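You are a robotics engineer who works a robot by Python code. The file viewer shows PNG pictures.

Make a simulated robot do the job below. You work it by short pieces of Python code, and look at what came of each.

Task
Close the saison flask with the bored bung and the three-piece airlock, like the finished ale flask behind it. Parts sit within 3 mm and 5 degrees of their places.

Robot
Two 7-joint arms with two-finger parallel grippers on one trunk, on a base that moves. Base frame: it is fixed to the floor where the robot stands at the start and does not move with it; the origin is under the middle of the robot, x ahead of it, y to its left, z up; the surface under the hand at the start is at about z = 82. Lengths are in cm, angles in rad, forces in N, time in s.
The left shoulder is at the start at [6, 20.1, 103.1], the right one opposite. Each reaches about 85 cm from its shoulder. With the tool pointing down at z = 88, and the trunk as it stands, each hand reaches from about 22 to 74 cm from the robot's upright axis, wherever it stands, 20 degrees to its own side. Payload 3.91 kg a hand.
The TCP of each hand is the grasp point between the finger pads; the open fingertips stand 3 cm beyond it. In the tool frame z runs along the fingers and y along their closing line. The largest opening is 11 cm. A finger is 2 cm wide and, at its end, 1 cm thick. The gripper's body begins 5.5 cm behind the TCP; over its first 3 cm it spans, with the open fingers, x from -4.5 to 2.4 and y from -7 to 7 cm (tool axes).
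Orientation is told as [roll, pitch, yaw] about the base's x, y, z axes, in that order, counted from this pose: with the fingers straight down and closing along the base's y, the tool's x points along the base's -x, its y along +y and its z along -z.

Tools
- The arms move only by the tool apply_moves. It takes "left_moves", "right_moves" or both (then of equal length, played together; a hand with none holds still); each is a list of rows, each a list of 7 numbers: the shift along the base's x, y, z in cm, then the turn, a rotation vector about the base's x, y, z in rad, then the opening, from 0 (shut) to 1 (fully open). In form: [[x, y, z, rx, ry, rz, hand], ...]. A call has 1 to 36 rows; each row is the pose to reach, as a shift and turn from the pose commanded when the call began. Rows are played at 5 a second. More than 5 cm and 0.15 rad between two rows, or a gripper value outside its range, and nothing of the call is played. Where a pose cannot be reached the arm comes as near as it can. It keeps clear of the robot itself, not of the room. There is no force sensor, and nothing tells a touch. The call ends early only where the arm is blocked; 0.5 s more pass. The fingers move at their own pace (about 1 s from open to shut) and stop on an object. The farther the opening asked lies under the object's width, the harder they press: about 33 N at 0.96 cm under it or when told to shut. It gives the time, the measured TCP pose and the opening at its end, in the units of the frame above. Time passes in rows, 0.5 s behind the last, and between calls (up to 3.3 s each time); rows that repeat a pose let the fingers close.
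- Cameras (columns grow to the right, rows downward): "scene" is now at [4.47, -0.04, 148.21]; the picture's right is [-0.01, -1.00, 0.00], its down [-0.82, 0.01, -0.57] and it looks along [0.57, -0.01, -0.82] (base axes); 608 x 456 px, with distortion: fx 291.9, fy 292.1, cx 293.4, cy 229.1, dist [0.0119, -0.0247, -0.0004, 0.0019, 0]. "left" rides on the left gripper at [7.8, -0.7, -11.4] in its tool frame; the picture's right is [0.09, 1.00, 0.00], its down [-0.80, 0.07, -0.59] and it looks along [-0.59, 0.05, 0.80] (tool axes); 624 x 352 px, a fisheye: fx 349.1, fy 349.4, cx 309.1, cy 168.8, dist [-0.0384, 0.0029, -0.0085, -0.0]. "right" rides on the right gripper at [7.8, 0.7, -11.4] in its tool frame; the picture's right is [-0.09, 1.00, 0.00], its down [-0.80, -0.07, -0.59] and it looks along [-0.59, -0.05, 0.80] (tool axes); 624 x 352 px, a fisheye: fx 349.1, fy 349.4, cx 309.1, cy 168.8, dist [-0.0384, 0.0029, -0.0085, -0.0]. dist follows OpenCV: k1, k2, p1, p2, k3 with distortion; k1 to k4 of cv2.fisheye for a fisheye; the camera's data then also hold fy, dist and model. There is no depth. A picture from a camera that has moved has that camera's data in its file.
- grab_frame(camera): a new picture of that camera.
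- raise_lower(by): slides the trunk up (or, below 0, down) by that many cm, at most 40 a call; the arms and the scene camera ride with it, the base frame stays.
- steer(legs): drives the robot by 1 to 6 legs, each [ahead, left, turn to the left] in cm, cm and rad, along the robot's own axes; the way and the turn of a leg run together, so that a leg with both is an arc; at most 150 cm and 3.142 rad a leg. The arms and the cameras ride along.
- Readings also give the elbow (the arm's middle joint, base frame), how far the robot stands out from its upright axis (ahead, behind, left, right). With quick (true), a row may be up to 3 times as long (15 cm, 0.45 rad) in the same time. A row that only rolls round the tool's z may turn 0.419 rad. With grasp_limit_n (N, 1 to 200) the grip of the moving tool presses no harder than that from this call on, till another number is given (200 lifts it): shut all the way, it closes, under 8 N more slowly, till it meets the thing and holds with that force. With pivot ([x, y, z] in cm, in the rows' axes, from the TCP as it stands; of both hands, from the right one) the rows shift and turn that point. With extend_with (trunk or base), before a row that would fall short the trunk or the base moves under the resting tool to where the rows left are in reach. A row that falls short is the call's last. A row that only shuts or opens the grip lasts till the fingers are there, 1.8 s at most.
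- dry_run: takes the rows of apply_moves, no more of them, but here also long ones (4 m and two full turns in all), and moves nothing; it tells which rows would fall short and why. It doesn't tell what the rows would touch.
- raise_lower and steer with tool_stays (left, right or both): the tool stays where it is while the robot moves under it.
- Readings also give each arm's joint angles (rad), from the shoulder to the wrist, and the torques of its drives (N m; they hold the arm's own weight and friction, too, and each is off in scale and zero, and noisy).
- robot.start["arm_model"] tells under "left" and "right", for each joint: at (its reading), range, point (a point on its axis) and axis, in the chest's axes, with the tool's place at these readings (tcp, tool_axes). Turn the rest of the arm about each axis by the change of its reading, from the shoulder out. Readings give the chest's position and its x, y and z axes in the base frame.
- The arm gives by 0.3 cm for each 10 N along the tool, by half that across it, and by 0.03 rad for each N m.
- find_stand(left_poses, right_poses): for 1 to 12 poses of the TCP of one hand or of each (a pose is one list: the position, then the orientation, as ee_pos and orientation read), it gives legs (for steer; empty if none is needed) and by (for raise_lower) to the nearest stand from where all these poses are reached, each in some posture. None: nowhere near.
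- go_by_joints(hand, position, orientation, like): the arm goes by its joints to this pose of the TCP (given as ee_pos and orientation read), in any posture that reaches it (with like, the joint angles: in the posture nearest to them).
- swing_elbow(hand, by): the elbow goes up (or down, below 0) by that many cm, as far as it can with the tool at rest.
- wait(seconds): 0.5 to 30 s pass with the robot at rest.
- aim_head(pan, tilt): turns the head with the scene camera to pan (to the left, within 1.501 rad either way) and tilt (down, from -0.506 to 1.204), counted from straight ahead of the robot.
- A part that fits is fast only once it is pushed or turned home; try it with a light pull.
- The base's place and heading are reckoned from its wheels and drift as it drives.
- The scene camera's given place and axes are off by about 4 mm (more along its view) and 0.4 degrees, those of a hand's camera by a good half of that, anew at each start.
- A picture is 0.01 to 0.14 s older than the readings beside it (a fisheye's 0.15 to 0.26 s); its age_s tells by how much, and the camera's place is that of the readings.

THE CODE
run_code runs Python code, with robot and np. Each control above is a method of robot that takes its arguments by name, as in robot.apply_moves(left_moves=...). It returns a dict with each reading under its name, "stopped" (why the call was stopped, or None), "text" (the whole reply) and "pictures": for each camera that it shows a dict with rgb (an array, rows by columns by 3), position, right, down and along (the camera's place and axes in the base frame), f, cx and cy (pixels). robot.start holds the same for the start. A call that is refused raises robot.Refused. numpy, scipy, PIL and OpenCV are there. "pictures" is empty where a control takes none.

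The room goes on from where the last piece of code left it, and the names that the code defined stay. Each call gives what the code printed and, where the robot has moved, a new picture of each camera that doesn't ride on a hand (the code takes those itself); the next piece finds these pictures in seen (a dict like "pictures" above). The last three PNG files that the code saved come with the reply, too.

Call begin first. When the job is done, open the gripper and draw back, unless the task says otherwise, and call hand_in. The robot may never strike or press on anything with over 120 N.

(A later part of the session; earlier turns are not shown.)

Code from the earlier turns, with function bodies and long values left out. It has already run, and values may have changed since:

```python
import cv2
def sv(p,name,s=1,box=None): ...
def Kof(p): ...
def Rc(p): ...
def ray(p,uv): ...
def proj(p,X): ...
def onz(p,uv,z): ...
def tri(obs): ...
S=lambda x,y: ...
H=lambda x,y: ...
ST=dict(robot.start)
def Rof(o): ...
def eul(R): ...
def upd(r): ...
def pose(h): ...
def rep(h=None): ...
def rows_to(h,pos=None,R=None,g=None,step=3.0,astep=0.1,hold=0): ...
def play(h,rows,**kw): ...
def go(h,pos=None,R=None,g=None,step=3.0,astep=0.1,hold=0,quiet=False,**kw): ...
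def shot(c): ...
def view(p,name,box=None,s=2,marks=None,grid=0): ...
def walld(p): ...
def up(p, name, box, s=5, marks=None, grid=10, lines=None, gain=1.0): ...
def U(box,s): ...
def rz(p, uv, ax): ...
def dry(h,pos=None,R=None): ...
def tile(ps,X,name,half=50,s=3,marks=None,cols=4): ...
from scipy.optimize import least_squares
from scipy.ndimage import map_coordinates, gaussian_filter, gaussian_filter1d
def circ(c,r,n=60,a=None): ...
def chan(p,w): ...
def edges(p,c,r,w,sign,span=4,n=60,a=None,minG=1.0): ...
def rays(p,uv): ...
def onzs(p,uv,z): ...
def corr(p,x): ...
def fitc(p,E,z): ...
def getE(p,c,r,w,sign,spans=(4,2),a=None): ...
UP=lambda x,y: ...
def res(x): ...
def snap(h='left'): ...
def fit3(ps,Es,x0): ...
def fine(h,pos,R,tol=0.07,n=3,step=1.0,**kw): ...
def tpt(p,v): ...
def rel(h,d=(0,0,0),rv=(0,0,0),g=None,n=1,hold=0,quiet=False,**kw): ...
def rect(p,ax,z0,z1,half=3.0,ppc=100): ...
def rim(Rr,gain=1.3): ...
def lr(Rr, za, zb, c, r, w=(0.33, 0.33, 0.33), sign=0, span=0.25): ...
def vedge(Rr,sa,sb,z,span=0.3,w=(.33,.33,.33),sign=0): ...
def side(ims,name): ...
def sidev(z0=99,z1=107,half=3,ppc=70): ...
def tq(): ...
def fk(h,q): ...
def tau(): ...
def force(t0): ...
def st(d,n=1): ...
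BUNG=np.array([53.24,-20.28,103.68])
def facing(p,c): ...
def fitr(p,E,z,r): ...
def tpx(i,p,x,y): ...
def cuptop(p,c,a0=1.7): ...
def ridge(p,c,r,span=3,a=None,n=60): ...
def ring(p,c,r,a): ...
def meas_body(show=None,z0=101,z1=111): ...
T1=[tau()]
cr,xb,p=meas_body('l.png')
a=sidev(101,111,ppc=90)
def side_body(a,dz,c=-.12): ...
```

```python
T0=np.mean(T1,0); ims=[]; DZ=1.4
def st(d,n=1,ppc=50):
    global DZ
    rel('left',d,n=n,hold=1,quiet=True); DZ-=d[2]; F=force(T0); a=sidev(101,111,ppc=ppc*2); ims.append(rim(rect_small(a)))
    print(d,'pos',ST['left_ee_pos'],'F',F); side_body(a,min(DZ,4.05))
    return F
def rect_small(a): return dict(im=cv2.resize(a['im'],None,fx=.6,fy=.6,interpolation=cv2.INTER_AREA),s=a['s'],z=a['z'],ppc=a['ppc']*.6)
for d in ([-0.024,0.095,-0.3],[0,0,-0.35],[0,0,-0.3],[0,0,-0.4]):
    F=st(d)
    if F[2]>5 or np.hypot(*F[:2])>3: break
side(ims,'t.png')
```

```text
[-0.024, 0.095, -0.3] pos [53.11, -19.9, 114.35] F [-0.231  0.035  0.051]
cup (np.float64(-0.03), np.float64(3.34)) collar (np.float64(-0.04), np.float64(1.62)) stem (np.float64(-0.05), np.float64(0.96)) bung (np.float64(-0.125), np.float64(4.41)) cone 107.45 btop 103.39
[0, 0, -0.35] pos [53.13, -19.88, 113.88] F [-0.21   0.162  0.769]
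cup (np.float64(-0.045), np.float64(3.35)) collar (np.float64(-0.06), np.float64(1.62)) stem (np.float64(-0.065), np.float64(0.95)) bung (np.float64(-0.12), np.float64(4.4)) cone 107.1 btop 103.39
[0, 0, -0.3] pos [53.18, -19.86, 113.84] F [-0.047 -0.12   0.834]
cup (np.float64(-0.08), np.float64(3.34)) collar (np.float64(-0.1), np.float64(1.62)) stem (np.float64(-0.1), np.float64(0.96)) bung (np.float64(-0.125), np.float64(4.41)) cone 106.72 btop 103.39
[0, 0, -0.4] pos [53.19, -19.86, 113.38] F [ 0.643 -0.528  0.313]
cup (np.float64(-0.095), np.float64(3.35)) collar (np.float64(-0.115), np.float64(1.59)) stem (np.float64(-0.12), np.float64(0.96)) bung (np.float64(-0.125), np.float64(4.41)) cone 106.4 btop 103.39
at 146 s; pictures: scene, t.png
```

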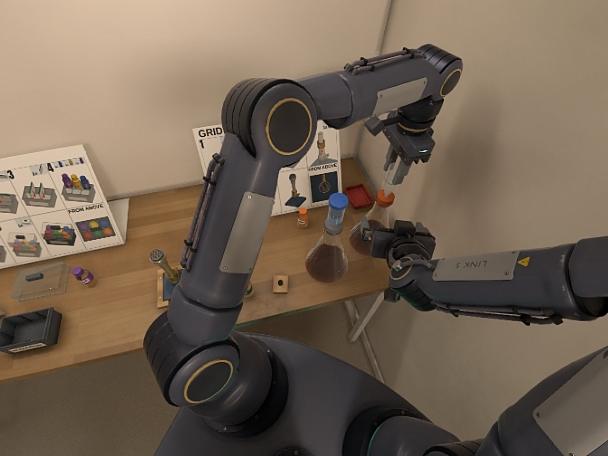

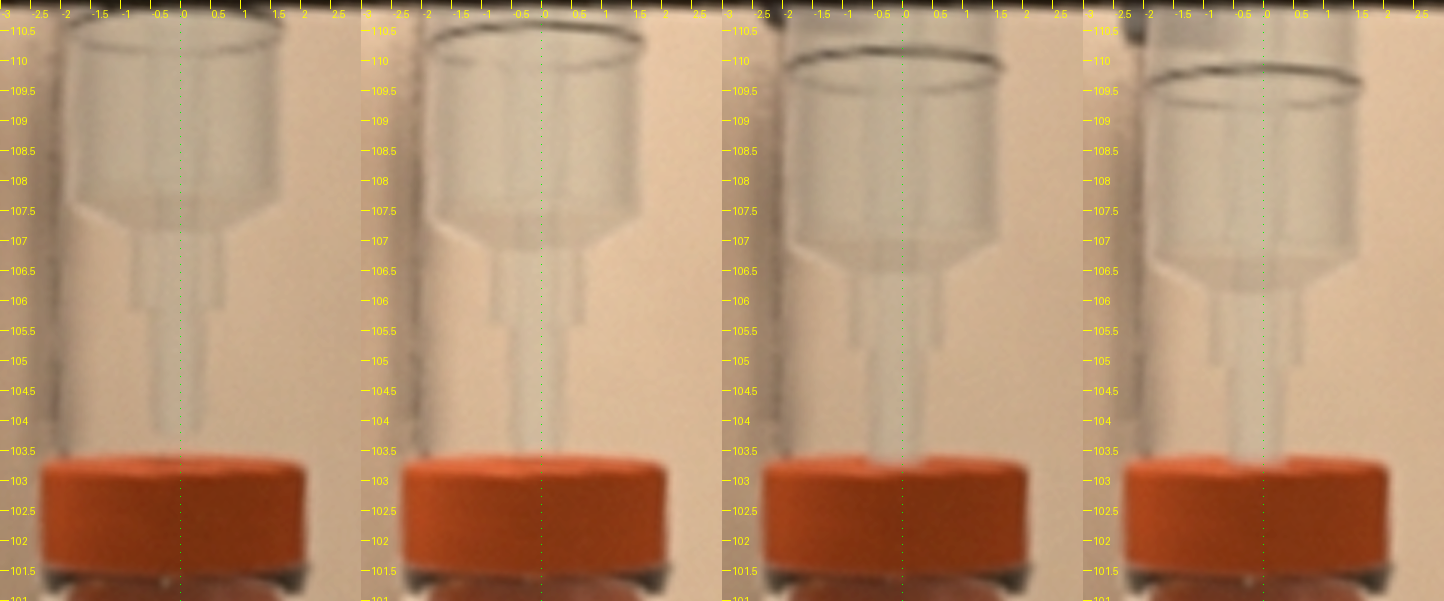

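```python
ims=[]
for d in ([0,0,-0.45],[0,0,-0.45],[0,0,-0.4],[0,0,-0.3],[0,0,-0.25]):
    F=st(d)
    if F[2]>12 or np.hypot(*F[:2])>3.5: break
side(ims[-4:],'t.png')
p=snap(); up(p,'l.png',(240,20,380,200),5)
```

```text
[0, 0, -0.45] pos [53.12, -19.77, 112.96] F [ 0.306 -0.619  1.19 ]
cup (np.float64(-0.125), np.float64(3.29)) collar (np.float64(-0.16), np.float64(1.58)) stem (np.float64(-0.155), np.float64(0.97)) bung (np.float64(-0.135), np.float64(4.41)) cone 105.83 btop 103.39
[0, 0, -0.45] pos [53.27, -19.77, 112.34] F [ 0.498 -1.017  0.279]
cup (np.float64(-0.12), np.float64(3.32)) collar (np.float64(-0.15), np.float64(1.6)) stem None bung (np.float64(-0.135), np.float64(4.41)) cone 105.5 btop 103.38
[0, 0, -0.4] pos [53.22, -19.76, 112.28] F [ 0.953 -2.476  3.285]
cup (np.float64(-0.145), np.float64(3.33)) collar (np.float64(-0.165), np.float64(1.57)) stem None bung (np.float64(-0.13), np.float64(4.4)) cone 104.94 btop 103.38
[0, 0, -0.3] pos [53.21, -19.76, 112.26] F [ 0.088 -0.418  9.999]
cup (np.float64(-0.14), np.float64(3.36)) collar (np.float64(-0.16), np.float64(1.54)) stem None bung (np.float64(-0.145), np.float64(4.41)) cone 104.86 btop 103.38
[0, 0, -0.25] pos [53.17, -19.75, 112.26] F [ 2.012 -0.616 14.573]
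cup (np.float64(-0.125), np.float64(3.35)) collar (np.float64(-0.145), np.float64(1.55)) stem None bung (np.float64(-0.145), np.float64(4.41)) cone 104.84 btop 103.36
at 149 s; pictures: scene, t.png, l.png
```

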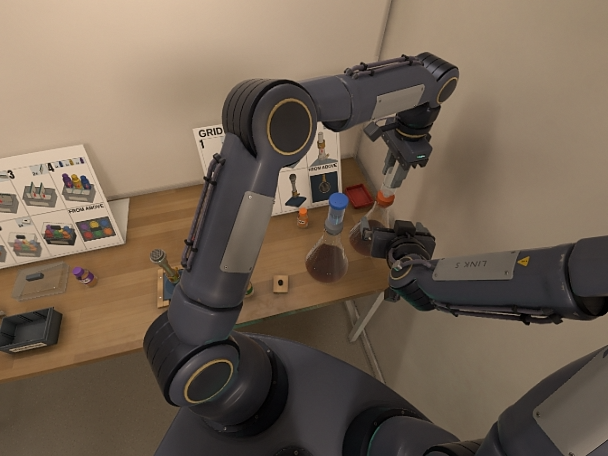

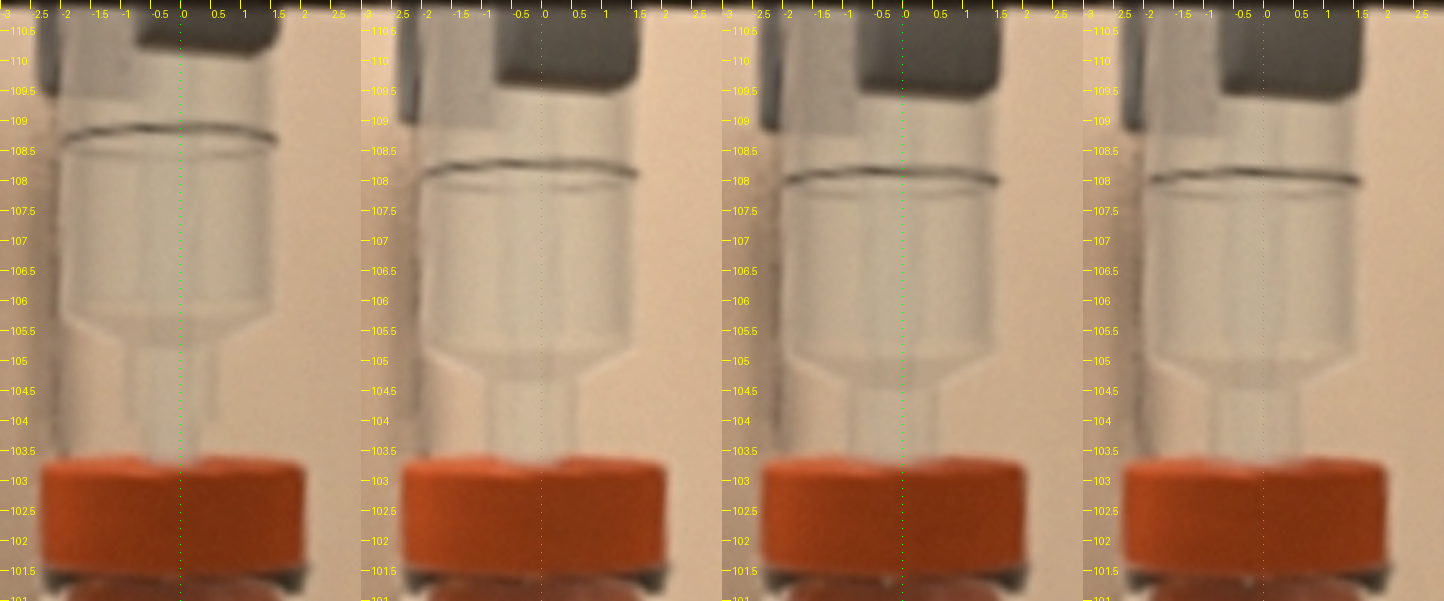

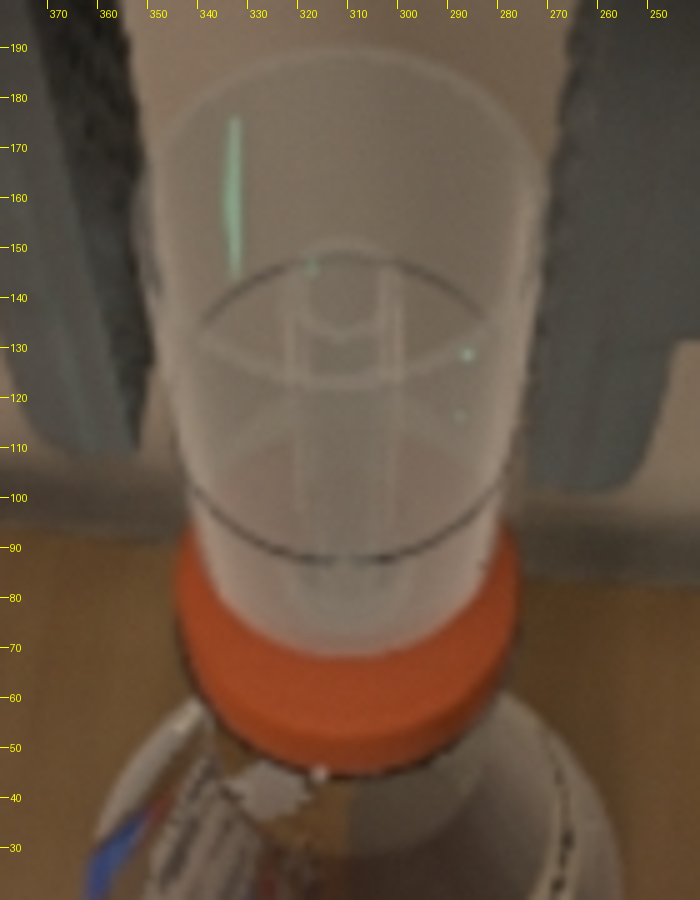

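```python
ims=[]
F=st([0,0,-0.35])
F=st([0,0,0.7],2)
for i in range(5):
    F=st([0,0,0.15])
    if F[2]<-3.5: break
side(ims[-4:],'t.png')
```

```text
[0, 0, -0.35] pos [53.23, -19.79, 112.25] F [-0.491  1.101 22.03 ]
cup (np.float64(-0.09), np.float64(3.32)) collar (np.float64(-0.11), np.float64(1.58)) stem None bung (np.float64(-0.12), np.float64(4.4)) cone 104.85 btop 103.33
[0, 0, 0.7] pos [53.26, -19.78, 112.25] F [-0.222 -1.469  8.056]
cup (np.float64(-0.15), np.float64(3.36)) collar (np.float64(-0.15), np.float64(1.54)) stem None bung (np.float64(-0.155), np.float64(4.41)) cone 104.87 btop 103.38
[0, 0, 0.15] pos [53.24, -19.78, 112.25] F [ 1.38  -3.054  2.735]
cup (np.float64(-0.12), np.float64(3.34)) collar (np.float64(-0.145), np.float64(1.55)) stem None bung (np.float64(-0.145), np.float64(4.41)) cone 104.85 btop 103.36
[0, 0, 0.15] pos [53.22, -19.78, 112.26] F [ 1.787 -1.644  1.938]
cup (np.float64(-0.15), np.float64(3.32)) collar (np.float64(-0.185), np.float64(1.59)) stem None bung (np.float64(-0.16), np.float64(4.4)) cone 104.86 btop 103.34
[0, 0, 0.15] pos [53.19, -19.82, 112.22] F [ 0.925 -1.248 -1.068]
cup (np.float64(-0.145), np.float64(3.31)) collar (np.float64(-0.2), np.float64(1.6)) stem None bung (np.float64(-0.205), np.float64(4.41)) cone 104.85 btop 103.39
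[0, 0, 0.15] pos [53.08, -19.8, 112.32] F [ 1.742 -1.305 -0.849]
cup (np.float64(-0.145), np.float64(3.33)) collar (np.float64(-0.19), np.float64(1.6)) stem None bung (np.float64(-0.2), np.float64(4.4)) cone 104.96 btop 103.46
[0, 0, 0.15] pos [53.27, -19.79, 112.45] F [ 1.15  -1.093 -1.397]
cup (np.float64(-0.14), np.float64(3.3)) collar (np.float64(-0.195), np.float64(1.59)) stem None bung (np.float64(-0.2), np.float64(4.42)) cone 105.09 btop 103.61
at 153 s; pictures: scene, t.png
```

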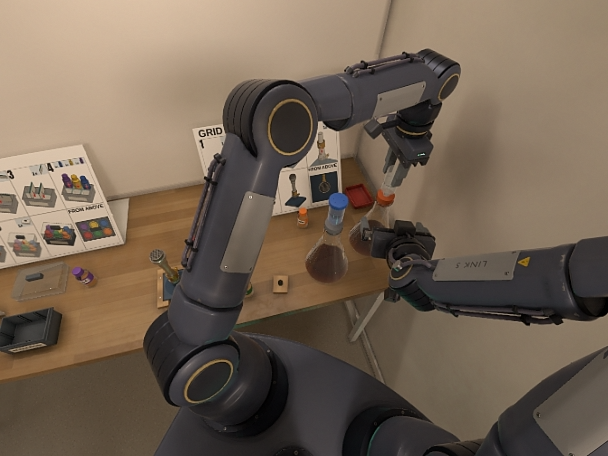

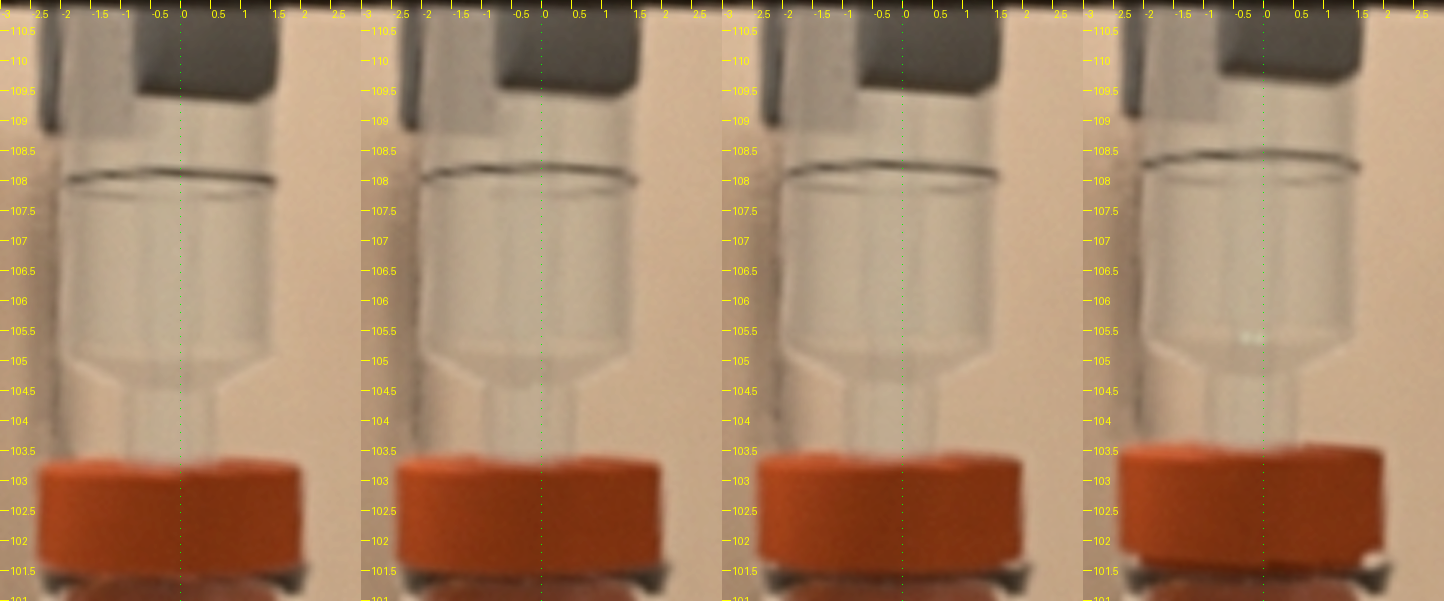

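```python
ims=[]
def st2(d,n=1,hold=1):
    rel('left',d,n=n,hold=hold,quiet=True); F=force(T0); a=sidev(99,110,ppc=100); ims.append(rim(rect_small(a)))
    c=lr(a,102.2,103,-.15,2.15,sign=1)[0]
    print(d,'pos',ST['left_ee_pos'],'F',F,'bung s',c,'cup s',lr(a,105.6,107.5,c,1.7,w=(1,0,0),sign=1)[0],'cone',vedge(a,c-1.3,c-1.15,104.9,.4,w=(1,0,0),sign=1),'btop',vedge(a,-1.8,-1,103.45,0.4,w=(1,-1,0),sign=1),'bot',vedge(a,-1,1,100,.4),'lip',vedge(a,c+1.85,c+2.0,101.15,sign=1),'wall',vedge(a,c-2.0,c-1.85,101.15,sign=1))
    return F
F=st2([0.04,-0.05,0])
for i in range(8):
    F=st2([0,0,-0.15])
    if F[2]>12: break
side(ims[-4:],'t.png')
```

```text
[0.04, -0.05, 0] pos [53.16, -19.78, 112.68] F [ 0.341  0.093 -0.478] bung s -0.23 cup s -0.33 cone 105.3 btop 103.78 bot 100.33 lip 101.18 wall 101.09
[0, 0, -0.15] pos [53.23, -19.74, 112.49] F [ 0.316 -0.019  0.36 ] bung s -0.15 cup s -0.11 cone 105.3 btop 103.76 bot 100.31 lip 101.1 wall 101.1
[0, 0, -0.15] pos [53.3, -19.93, 112.39] F [ 0.563 -0.612 -0.243] bung s -0.17 cup s -0.135 cone 105.15 btop 103.62 bot 100.15 lip 101.11 wall 101.09
[0, 0, -0.15] pos [53.21, -19.85, 112.24] F [ 1.744 -0.296  0.201] bung s -0.14 cup s -0.075 cone 104.9 btop 103.37 bot 99.88 lip 101.1 wall 101.1
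[0, 0, -0.15] pos [53.19, -19.81, 112.23] F [ 2.169 -0.871  3.426] bung s -0.14 cup s -0.095 cone 104.88 btop 103.39 bot 99.89 lip 101.11 wall 101.11
[0, 0, -0.15] pos [53.21, -19.8, 112.22] F [ 0.888 -0.415  5.602] bung s -0.14 cup s -0.09 cone 104.89 btop 103.38 bot 99.86 lip 101.1 wall 101.1
[0, 0, -0.15] pos [53.21, -19.8, 112.22] F [0.377 0.01  7.601] bung s -0.14 cup s -0.095 cone 104.88 btop 103.36 bot 99.86 lip 101.1 wall 101.1
[0, 0, -0.15] pos [53.24, -19.8, 112.13] F [ 0.197  0.453 11.598] bung s -0.135 cup s -0.1 cone 104.89 btop 103.36 bot 99.86 lip 101.11 wall 101.1
[0, 0, -0.15] pos [53.24, -19.81, 112.13] F [-0.995  2.606 16.268] bung s -0.135 cup s -0.09 cone 104.86 btop 103.35 bot 99.86 lip 101.11 wall 101.1
at 158 s; pictures: scene, t.png
```

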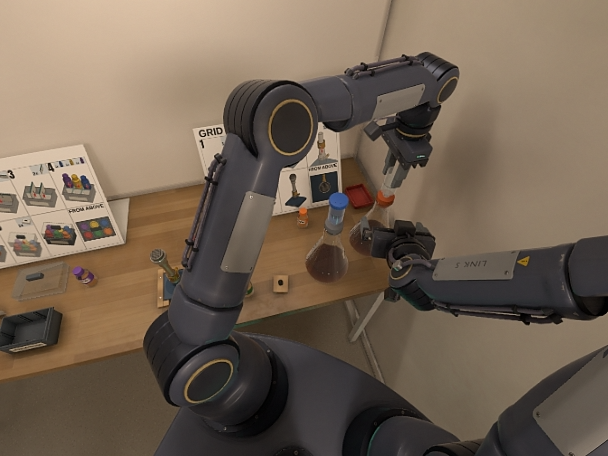

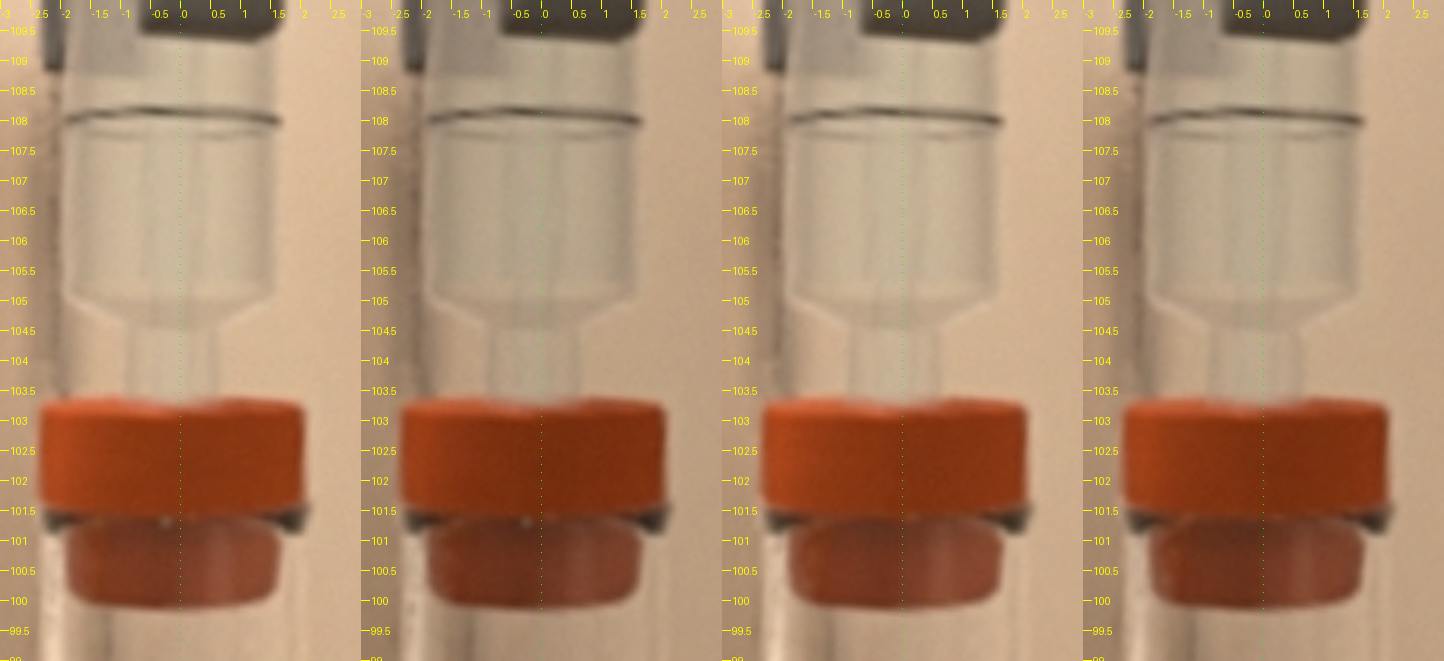

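```python
ims=[]
F=st2([-0.01,0.03,-0.22]); F=st2([0,0,-0.22],hold=5)
F=st2([0,0,0.35],2); F=st2([0,-0.02,0.3],2)
for i in range(7):
    F=st2([0,0,0.14])
    a=sidev(99,110,ppc=100)
    if F[2]<-3 or vedge(a,-1,1,100,.4)>99.98: break
side(ims[-4:],'t.png')
```

```text
[-0.01, 0.03, -0.22] pos [53.24, -19.8, 112.13] F [-0.436  1.756 19.98 ] bung s -0.095 cup s -0.065 cone 104.87 btop 103.35 bot 99.85 lip 101.11 wall 101.11
[0, 0, -0.22] pos [53.24, -19.8, 112.12] F [-0.722  2.094 23.705] bung s -0.12 cup s -0.075 cone 104.87 btop 103.34 bot 99.85 lip 101.11 wall 101.1
[0, 0, 0.35] pos [53.27, -19.81, 112.13] F [-2.136  1.796 15.208] bung s -0.13 cup s -0.085 cone 104.85 btop 103.35 bot 99.85 lip 101.1 wall 101.1
[0, -0.02, 0.3] pos [53.26, -19.81, 112.13] F [-0.732  0.807 11.547] bung s -0.135 cup s -0.08 cone 104.85 btop 103.33 bot 99.84 lip 101.1 wall 101.1
[0, 0, 0.14] pos [53.27, -19.82, 112.13] F [0.03  0.161 7.567] bung s -0.13 cup s -0.09 cone 104.83 btop 103.32 bot 99.83 lip 101.09 wall 101.09
[0, 0, 0.14] pos [53.28, -19.83, 112.14] F [-0.033  0.122  5.803] bung s -0.135 cup s -0.09 cone 104.85 btop 103.33 bot 99.83 lip 101.1 wall 101.09
[0, 0, 0.14] pos [53.28, -19.83, 112.14] F [ 0.662 -1.022  0.854] bung s -0.14 cup s -0.105 cone 104.87 btop 103.36 bot 99.86 lip 101.1 wall 101.11
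[0, 0, 0.14] pos [53.29, -19.82, 112.15] F [ 0.429 -0.815 -0.557] bung s -0.145 cup s -0.095 cone 104.87 btop 103.34 bot 99.85 lip 101.1 wall 101.1
[0, 0, 0.14] pos [53.25, -19.7, 112.23] F [ 0.106 -0.499 -0.335] bung s -0.175 cup s -0.135 cone 104.88 btop 103.36 bot 99.87 lip 101.11 wall 101.09
[0, 0, 0.14] pos [53.2, -19.8, 112.36] F [ 0.416 -1.146 -1.15 ] bung s -0.205 cup s -0.15 cone 104.98 btop 103.47 bot 99.99 lip 101.12 wall 101.09
at 164 s; pictures: scene, t.png
```

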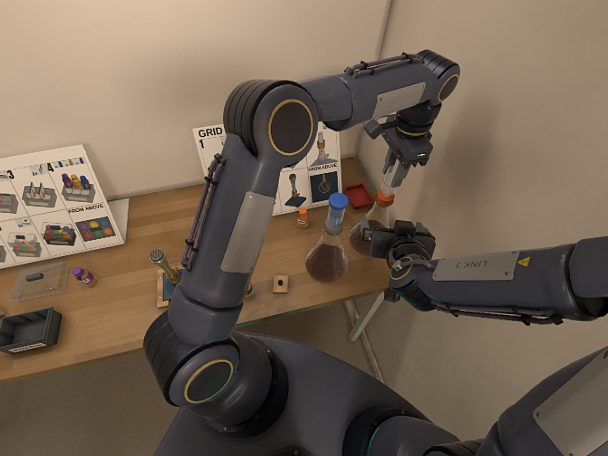

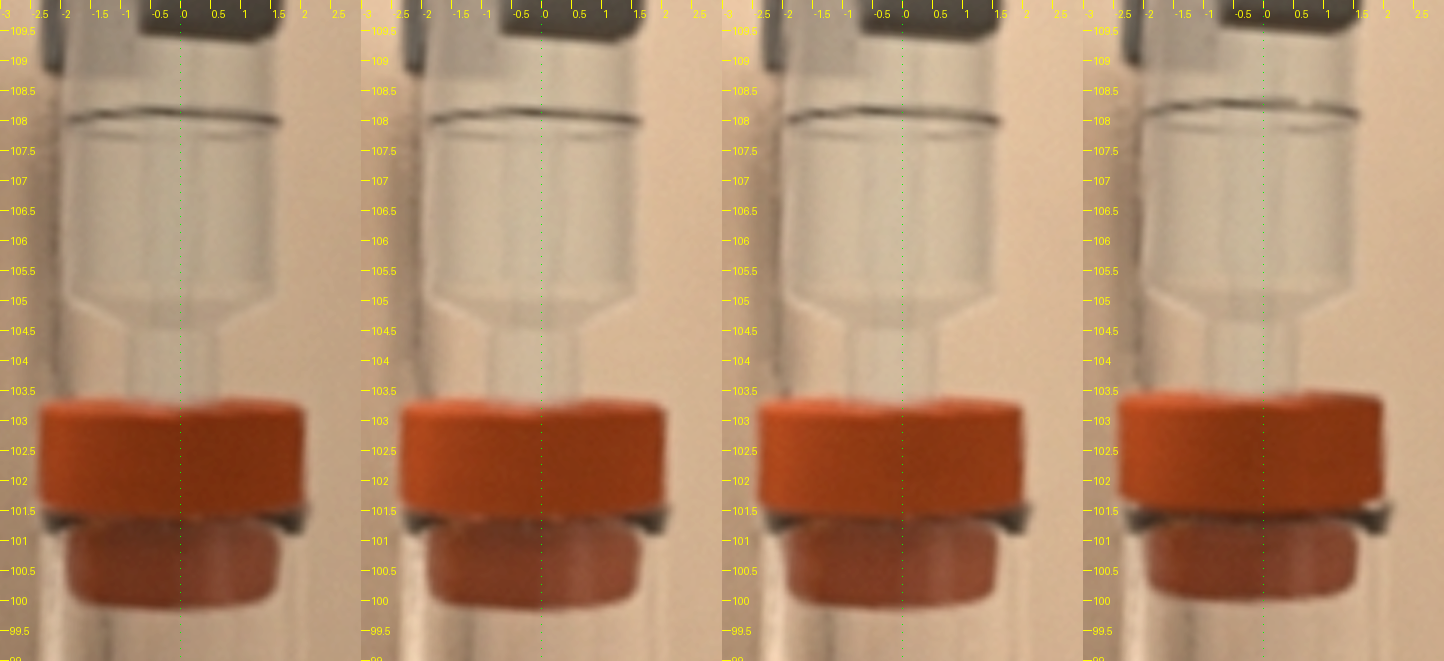

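```python
ims=[]
F=st2([0,-0.03,0.9],3)
F=st2([0,0,-0.6],2); F=st2([0,0,-0.5],2)
for i in range(9):
    d=np.clip(F[:2]*0.02,-.06,.06)
    F=st2([round(d[0],3),round(d[1],3),-0.3])
    if F[2]>33: break
F=st2([0,0,0],hold=4)
side(ims[-4:],'t.png')
```

```text
[0, -0.03, 0.9] pos [53.33, -19.75, 113.21] F [ 0.441 -0.145 -0.466] bung s -0.01 cup s -0.12 cone 104.51 btop 103.78 bot 100.07 lip 101.09 wall 101.17
[0, 0, -0.6] pos [53.22, -19.86, 112.68] F [ 0.062 -0.351 -0.644] bung s -0.25 cup s -0.36 cone 104.54 btop 103.14 bot 100.4 lip 101.2 wall 101.09
[0, 0, -0.5] pos [53.21, -19.82, 112.14] F [ 0.264 -0.582  0.457] bung s -0.195 cup s -0.145 cone 105.09 btop 103.58 bot 100.1 lip 101.18 wall 101.09
[np.float64(0.005), np.float64(-0.012), -0.3] pos [53.18, -19.88, 112.07] F [ 0.021 -0.286  4.429] bung s -0.19 cup s -0.14 cone 104.92 btop 103.38 bot 99.89 lip 101.12 wall 101.09
[np.float64(0.0), np.float64(-0.006), -0.3] pos [53.14, -19.89, 112.06] F [0.872 1.281 9.469] bung s -0.17 cup s -0.14 cone 104.86 btop 103.37 bot 99.87 lip 101.11 wall 101.1
[np.float64(0.017), np.float64(0.026), -0.3] pos [53.15, -19.86, 112.06] F [-0.276  1.713 15.553] bung s -0.145 cup s -0.115 cone 104.86 btop 103.34 bot 99.85 lip 101.18 wall 101.1
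[np.float64(-0.006), np.float64(0.034), -0.3] pos [53.14, -19.85, 112.05] F [-0.389  1.843 23.511] bung s -0.155 cup s -0.13 cone 104.86 btop 103.36 bot 99.86 lip 101.18 wall 101.11
[np.float64(-0.008), np.float64(0.037), -0.3] pos [53.14, -19.86, 112.03] F [-0.524  2.06  27.36 ] bung s -0.145 cup s -0.105 cone 104.86 btop 103.35 bot 99.86 lip 101.19 wall 101.1
[np.float64(-0.01), np.float64(0.041), -0.3] pos [53.13, -19.78, 111.99] F [ 0.121  0.516 32.773] bung s -0.145 cup s -0.11 cone 104.86 btop 103.35 bot 99.85 lip 101.18 wall 101.1
[np.float64(0.002), np.float64(0.01), -0.3] pos [53.12, -19.77, 111.99] F [ 0.008  1.301 40.337] bung s -0.15 cup s -0.125 cone 104.81 btop 103.33 bot 99.84 lip 101.1 wall 101.09
[0, 0, 0] pos [53.12, -19.77, 111.98] F [ 0.417  0.614 39.177] bung s -0.145 cup s -0.12 cone 104.82 btop 103.3 bot 99.82 lip 101.1 wall 101.08
at 171 s; pictures: scene, t.png
```

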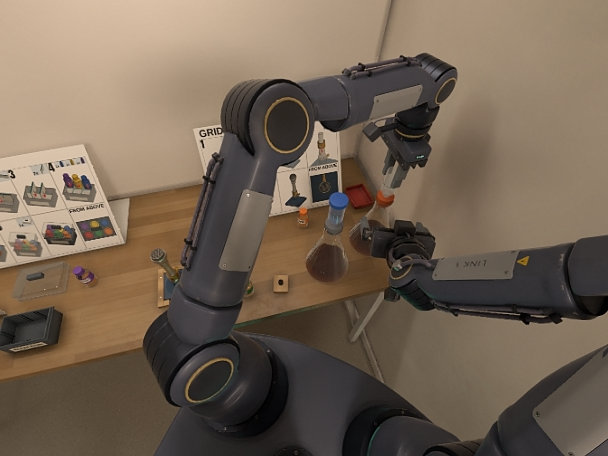

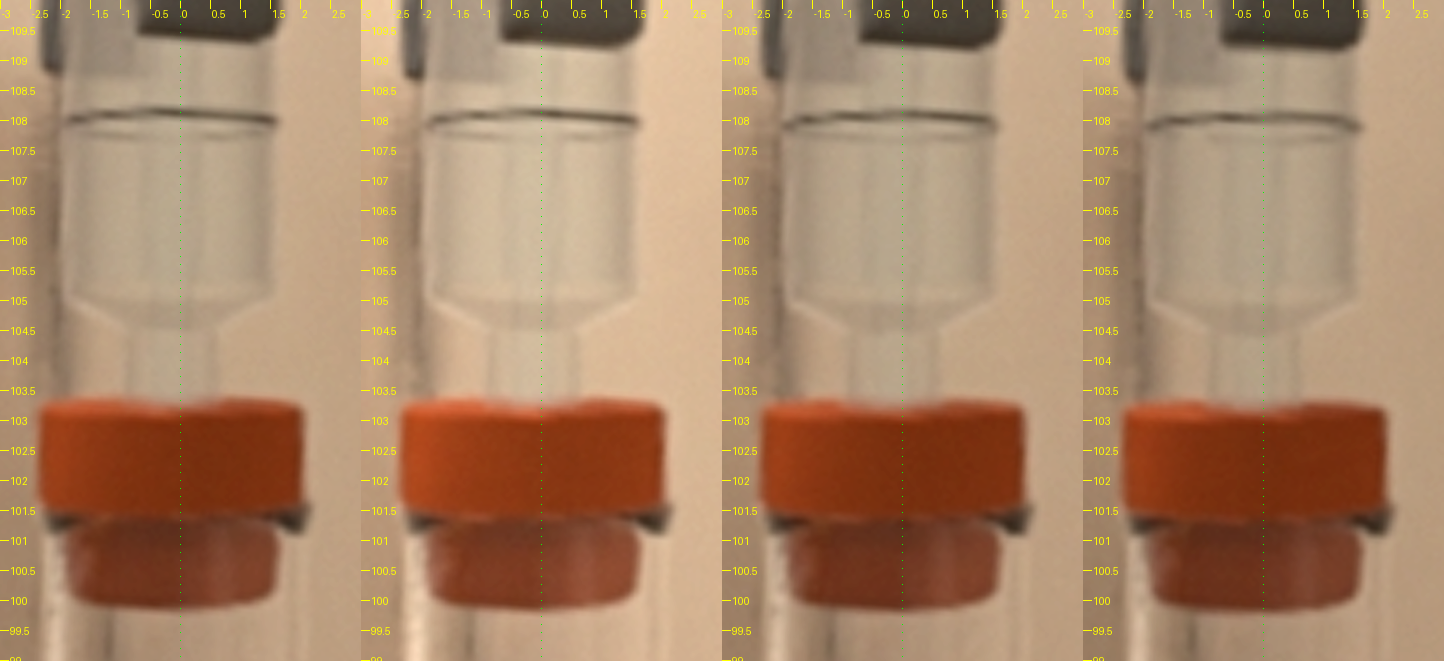

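```python
ims=[]
for i in range(16):
    d=np.clip(F[:2]*0.02,-.06,.06)
    dz=0.35 if F[2]>10 else 0.13
    F=st2([round(float(d[0]),3),round(float(d[1]),3),dz])
    a=sidev(99,110,ppc=100)
    if F[2]<-3 or vedge(a,-1,1,100,.4)>99.97: break
side(ims[-4:],'t.png')
```

```text
[0.008, 0.012, 0.35] pos [53.13, -19.78, 111.98] F [ 0.616 -0.451 30.364] bung s -0.145 cup s -0.115 cone 104.79 btop 103.28 bot 99.81 lip 101.1 wall 101.07
[0.012, -0.009, 0.35] pos [53.15, -19.79, 111.98] F [-0.133 -0.279 25.583] bung s -0.155 cup s -0.125 cone 104.78 btop 103.3 bot 99.81 lip 101.1 wall 101.08
[-0.003, -0.006, 0.35] pos [53.23, -19.83, 111.98] F [-1.962 -0.341 17.216] bung s -0.165 cup s -0.145 cone 104.83 btop 103.31 bot 99.8 lip 101.11 wall 101.08
[-0.039, -0.007, 0.35] pos [53.22, -19.84, 111.98] F [ 0.022 -1.57  11.341] bung s -0.19 cup s -0.145 cone 104.79 btop 103.3 bot 99.81 lip 101.11 wall 101.05
[0.0, -0.031, 0.35] pos [53.24, -19.85, 111.99] F [ 1.096 -3.002  2.748] bung s -0.195 cup s -0.145 cone 104.84 btop 103.32 bot 99.82 lip 101.11 wall 101.06
[0.022, -0.06, 0.13] pos [53.31, -19.9, 112.16] F [ 0.586 -1.907  1.139] bung s -0.21 cup s -0.165 cone 104.87 btop 103.32 bot 99.82 lip 101.11 wall 101.06
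[0.012, -0.038, 0.13] pos [53.33, -19.91, 112.17] F [ 0.677 -1.763 -0.757] bung s -0.185 cup s -0.125 cone 104.88 btop 103.34 bot 99.85 lip 101.11 wall 101.06
[0.014, -0.035, 0.13] pos [53.38, -20.02, 112.2] F [ 0.195 -0.496 -0.407] bung s -0.19 cup s -0.135 cone 104.89 btop 103.36 bot 99.87 lip 101.11 wall 101.08
[0.004, -0.01, 0.13] pos [53.29, -19.94, 112.28] F [ 0.371  0.006 -0.792] bung s -0.2 cup s -0.12 cone 105.18 btop 103.63 bot 100.17 lip 101.11 wall 101.09
at 176 s; pictures: scene, t.png
```

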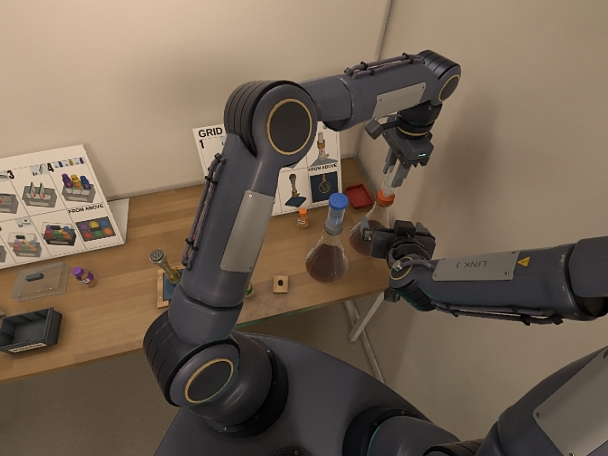

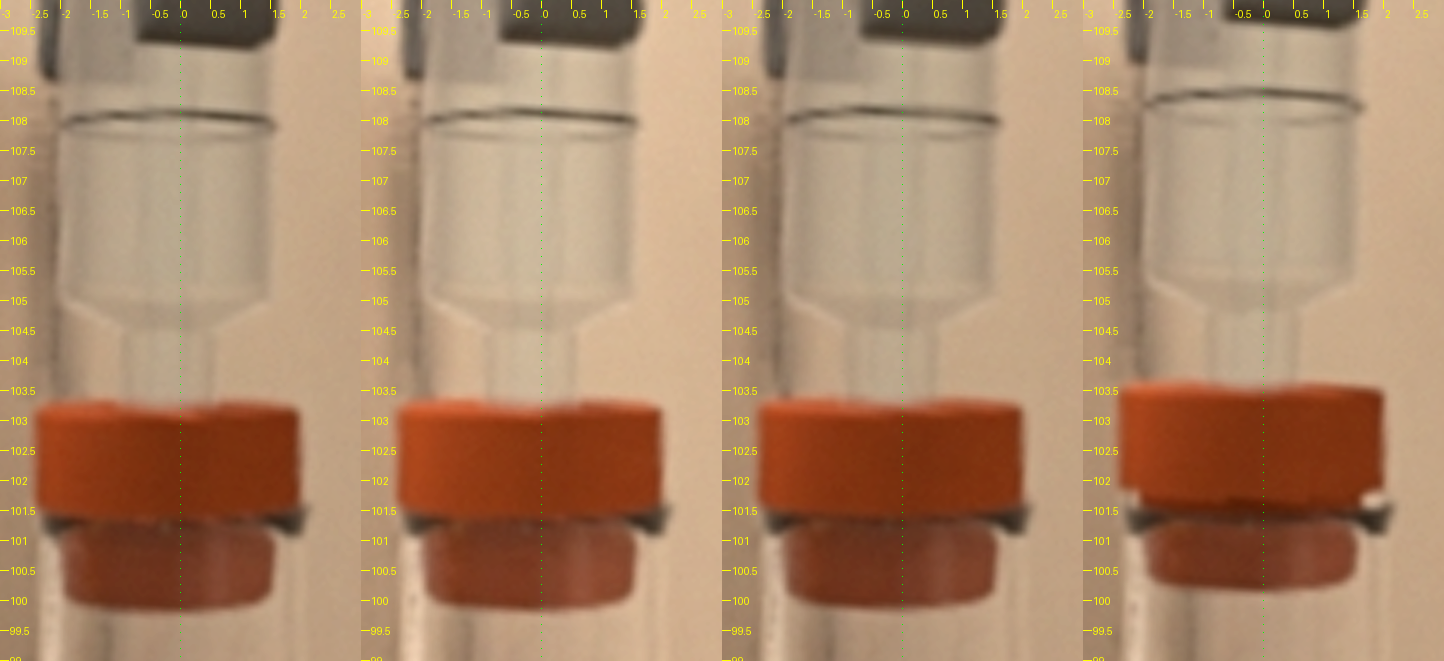

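```python
ims=[]
F=st2([0,0,-0.3]); F=st2([0,0,-0.2])
rel('left',g=0.5,hold=3)
a=sidev(99,111,ppc=100); ims.append(rim(rect_small(a)))
cr,xb,p=meas_body('l.png')
print(lr(a,102.2,103,-.15,2.15,sign=1),lr(a,105.6,107.5,-.15,1.7,w=(1,0,0),sign=1),vedge(a,-1,1,100,.4))
side(ims[-4:],'t.png')
```

```text
[0, 0, -0.3] pos [53.22, -19.89, 112.18] F [0.014 0.088 0.235] bung s -0.13 cup s -0.04 cone 105.16 btop 103.6 bot 100.13 lip 101.1 wall 101.11
[0, 0, -0.2] pos [53.17, -19.86, 112.16] F [ 1.453 -0.116  3.008] bung s -0.145 cup s -0.085 cone 104.9 btop 103.38 bot 99.88 lip 101.1 wall 101.1
left t 178.1 pos [53.23, -19.9, 111.92] ori [-0.002, 0.001, -1.333] w 5.53 q [-0.386, 0.897, 0.126, 0.991, -0.414, 1.438, -0.337] elbow [36.26, 6.1, 136.9] stopped None
ring(tool) [-0.356  0.029  3.865] 0.013 bung(tool) [-0.258  0.023  8.24 ] world ring [ 53.334 -20.237 108.055] bung [ 53.295 -20.141]
(np.float64(-0.145), np.float64(4.41)) (np.float64(-0.125), np.float64(3.31)) 99.85
at 178 s; pictures: scene, l.png, t.png
```

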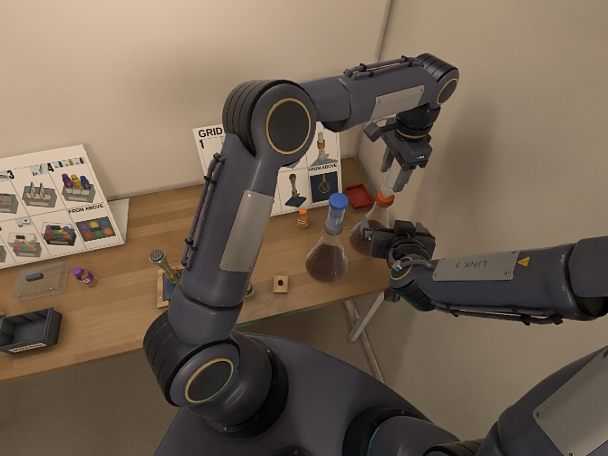

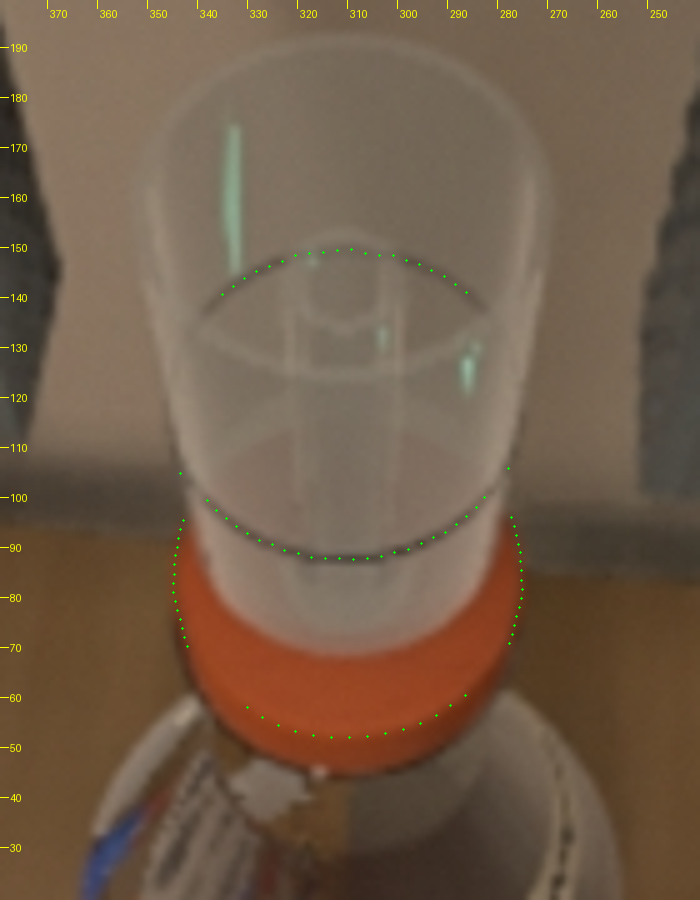

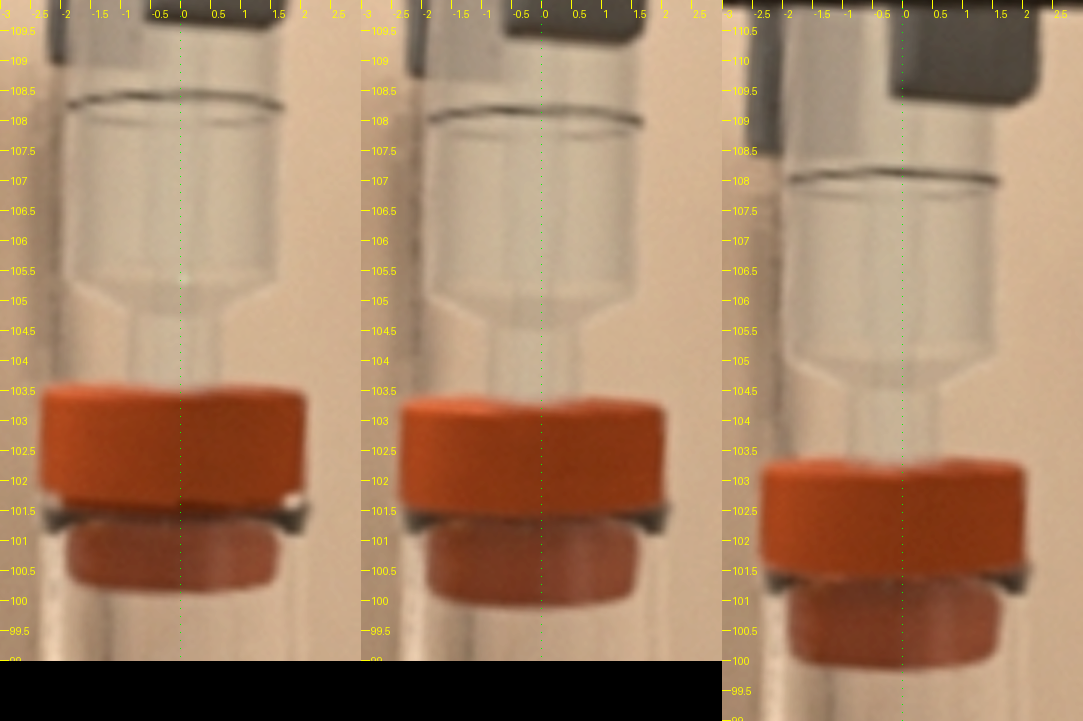

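```python
ims=[]
rel('left',[0.097,-0.39,-2.0],n=3,hold=1); T2=[tau()]
rel('left',[0,0,-2.3],n=4,hold=2); T2.append(tau())
p=snap(); up(p,'l0.png',(240,60,380,240),5)
a=sidev(99,111,ppc=100); rim(rect_small(a)).save('t.png'); print(force(T0))
```

```text
left t 179.3 pos [53.42, -20.45, 109.8] ori [-0.002, 0.001, -1.333] w 5.53 q [-0.379, 0.927, 0.122, 1.005, -0.417, 1.393, -0.33] elbow [36.59, 5.46, 136.26] stopped None
left t 180.7 pos [53.35, -20.31, 107.58] ori [-0.002, 0.001, -1.333] w 5.53 q [-0.367, 0.942, 0.115, 1.049, -0.422, 1.333, -0.323] elbow [37.39, 5.81, 135.34] stopped None
[ 0.429 -0.023 -0.265]
at 181 s; pictures: scene, l0.png, t.png
```

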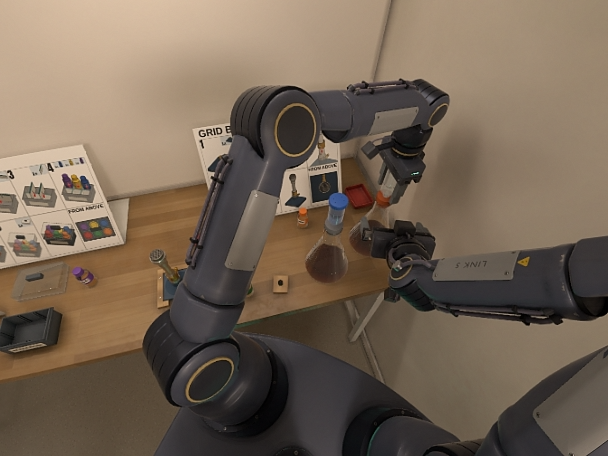

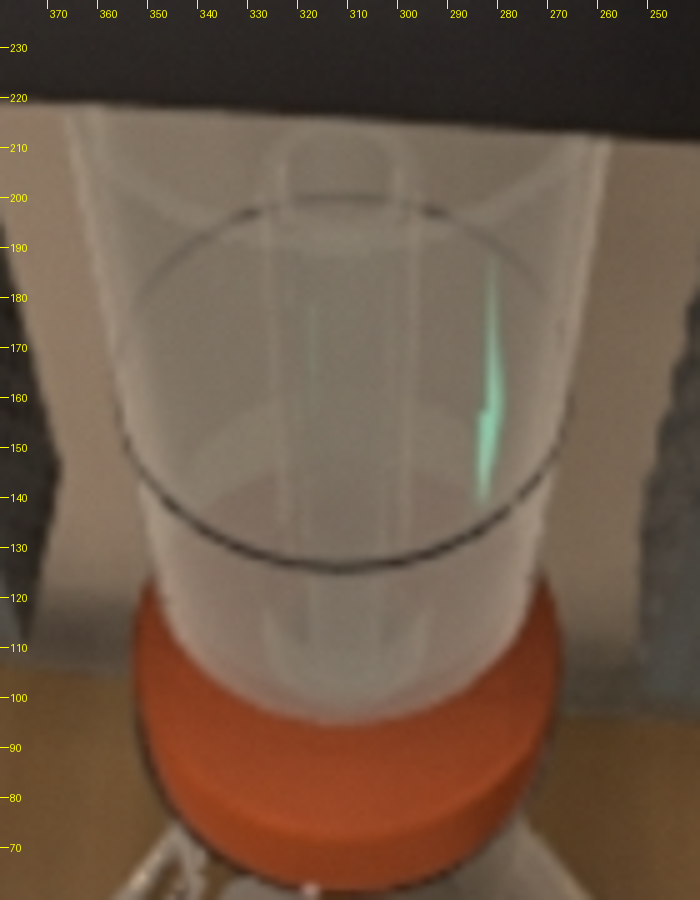

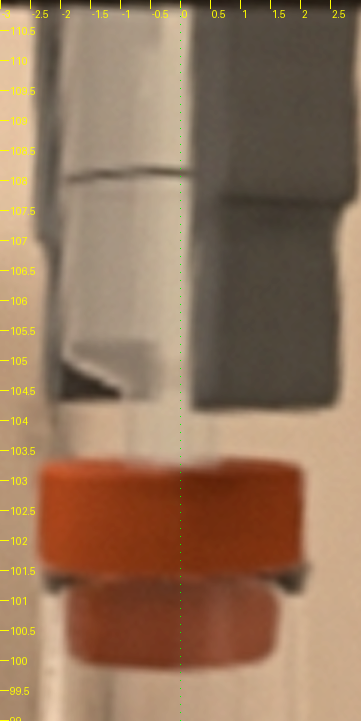

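```python
ims=[]
rel('left',g=0.343,hold=4); T2.append(tau()); T0=np.mean(T2[1:],0)
p=snap(); up(p,'l0.png',(240,60,380,240),5)
def st3(d,n=1,hold=1):
    rel('left',d,n=n,hold=hold,quiet=True); F=force(T0); a=sidev(99,110,ppc=100); ims.append(rim(rect_small(a)))
    print(d,'pos',ST['left_ee_pos'],'w',ST['left_gripper_width'],'F',F,'bung s',lr(a,102.2,103,-.15,2.15,sign=1)[0],'bot',vedge(a,-1,1,100,.4),'tip',vedge(a,.6,1.5,103.7,.7,w=(1,0,0),sign=1))
    return F
F=st3([0,0,-0.5],2); F=st3([0,0,-0.35])
for i in range(7):
    d=np.clip(F[:2]*0.012,-.05,.05) if F[2]>4 else [0,0]
    F=st3([round(float(d[0]),3),round(float(d[1]),3),-0.25])
    if F[2]>24 or ST['left_ee_pos'][2]<106.3 or np.hypot(*F[:2])>5: break
side(ims[-4:],'t.png')
p=snap(); up(p,'l.png',(240,60,380,240),5)
```

```text
left t 182.5 pos [53.35, -20.32, 107.54] ori [-0.003, 0.006, -1.334] w 3.81 q [-0.367, 0.946, 0.115, 1.047, -0.421, 1.335, -0.323] elbow [37.13, 5.63, 135.44] stopped None
[0, 0, -0.5] pos [53.35, -20.2, 107.04] w 3.81 F [-0.366  0.165  0.506] bung s -0.15 bot 99.85 tip 103.92
[0, 0, -0.35] pos [53.43, -20.27, 106.66] w 3.81 F [-0.137  0.002  0.106] bung s -0.145 bot 99.85 tip 103.58
[0.0, 0.0, -0.25] pos [53.47, -20.24, 106.55] w 3.81 F [-0.137 -0.252  3.768] bung s -0.145 bot 99.85 tip 103.01
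[0.0, 0.0, -0.25] pos [53.47, -20.24, 106.54] w 3.81 F [-0.81   1.766  7.728] bung s -0.145 bot 99.85 tip 103.01
[-0.01, 0.021, -0.25] pos [53.49, -20.28, 106.55] w 3.82 F [ 1.159  0.178 13.783] bung s -0.12 bot 99.87 tip 104.33
[0.014, 0.002, -0.25] pos [53.48, -20.28, 106.55] w 3.82 F [ 1.141  0.767 17.453] bung s -0.11 bot 99.9 tip 103.01
[0.014, 0.009, -0.25] pos [53.48, -20.28, 106.54] w 3.82 F [-1.605  2.736 24.368] bung s -0.1 bot 99.88 tip 104.29
at 186 s; pictures: scene, l0.png, t.png, l.png
```

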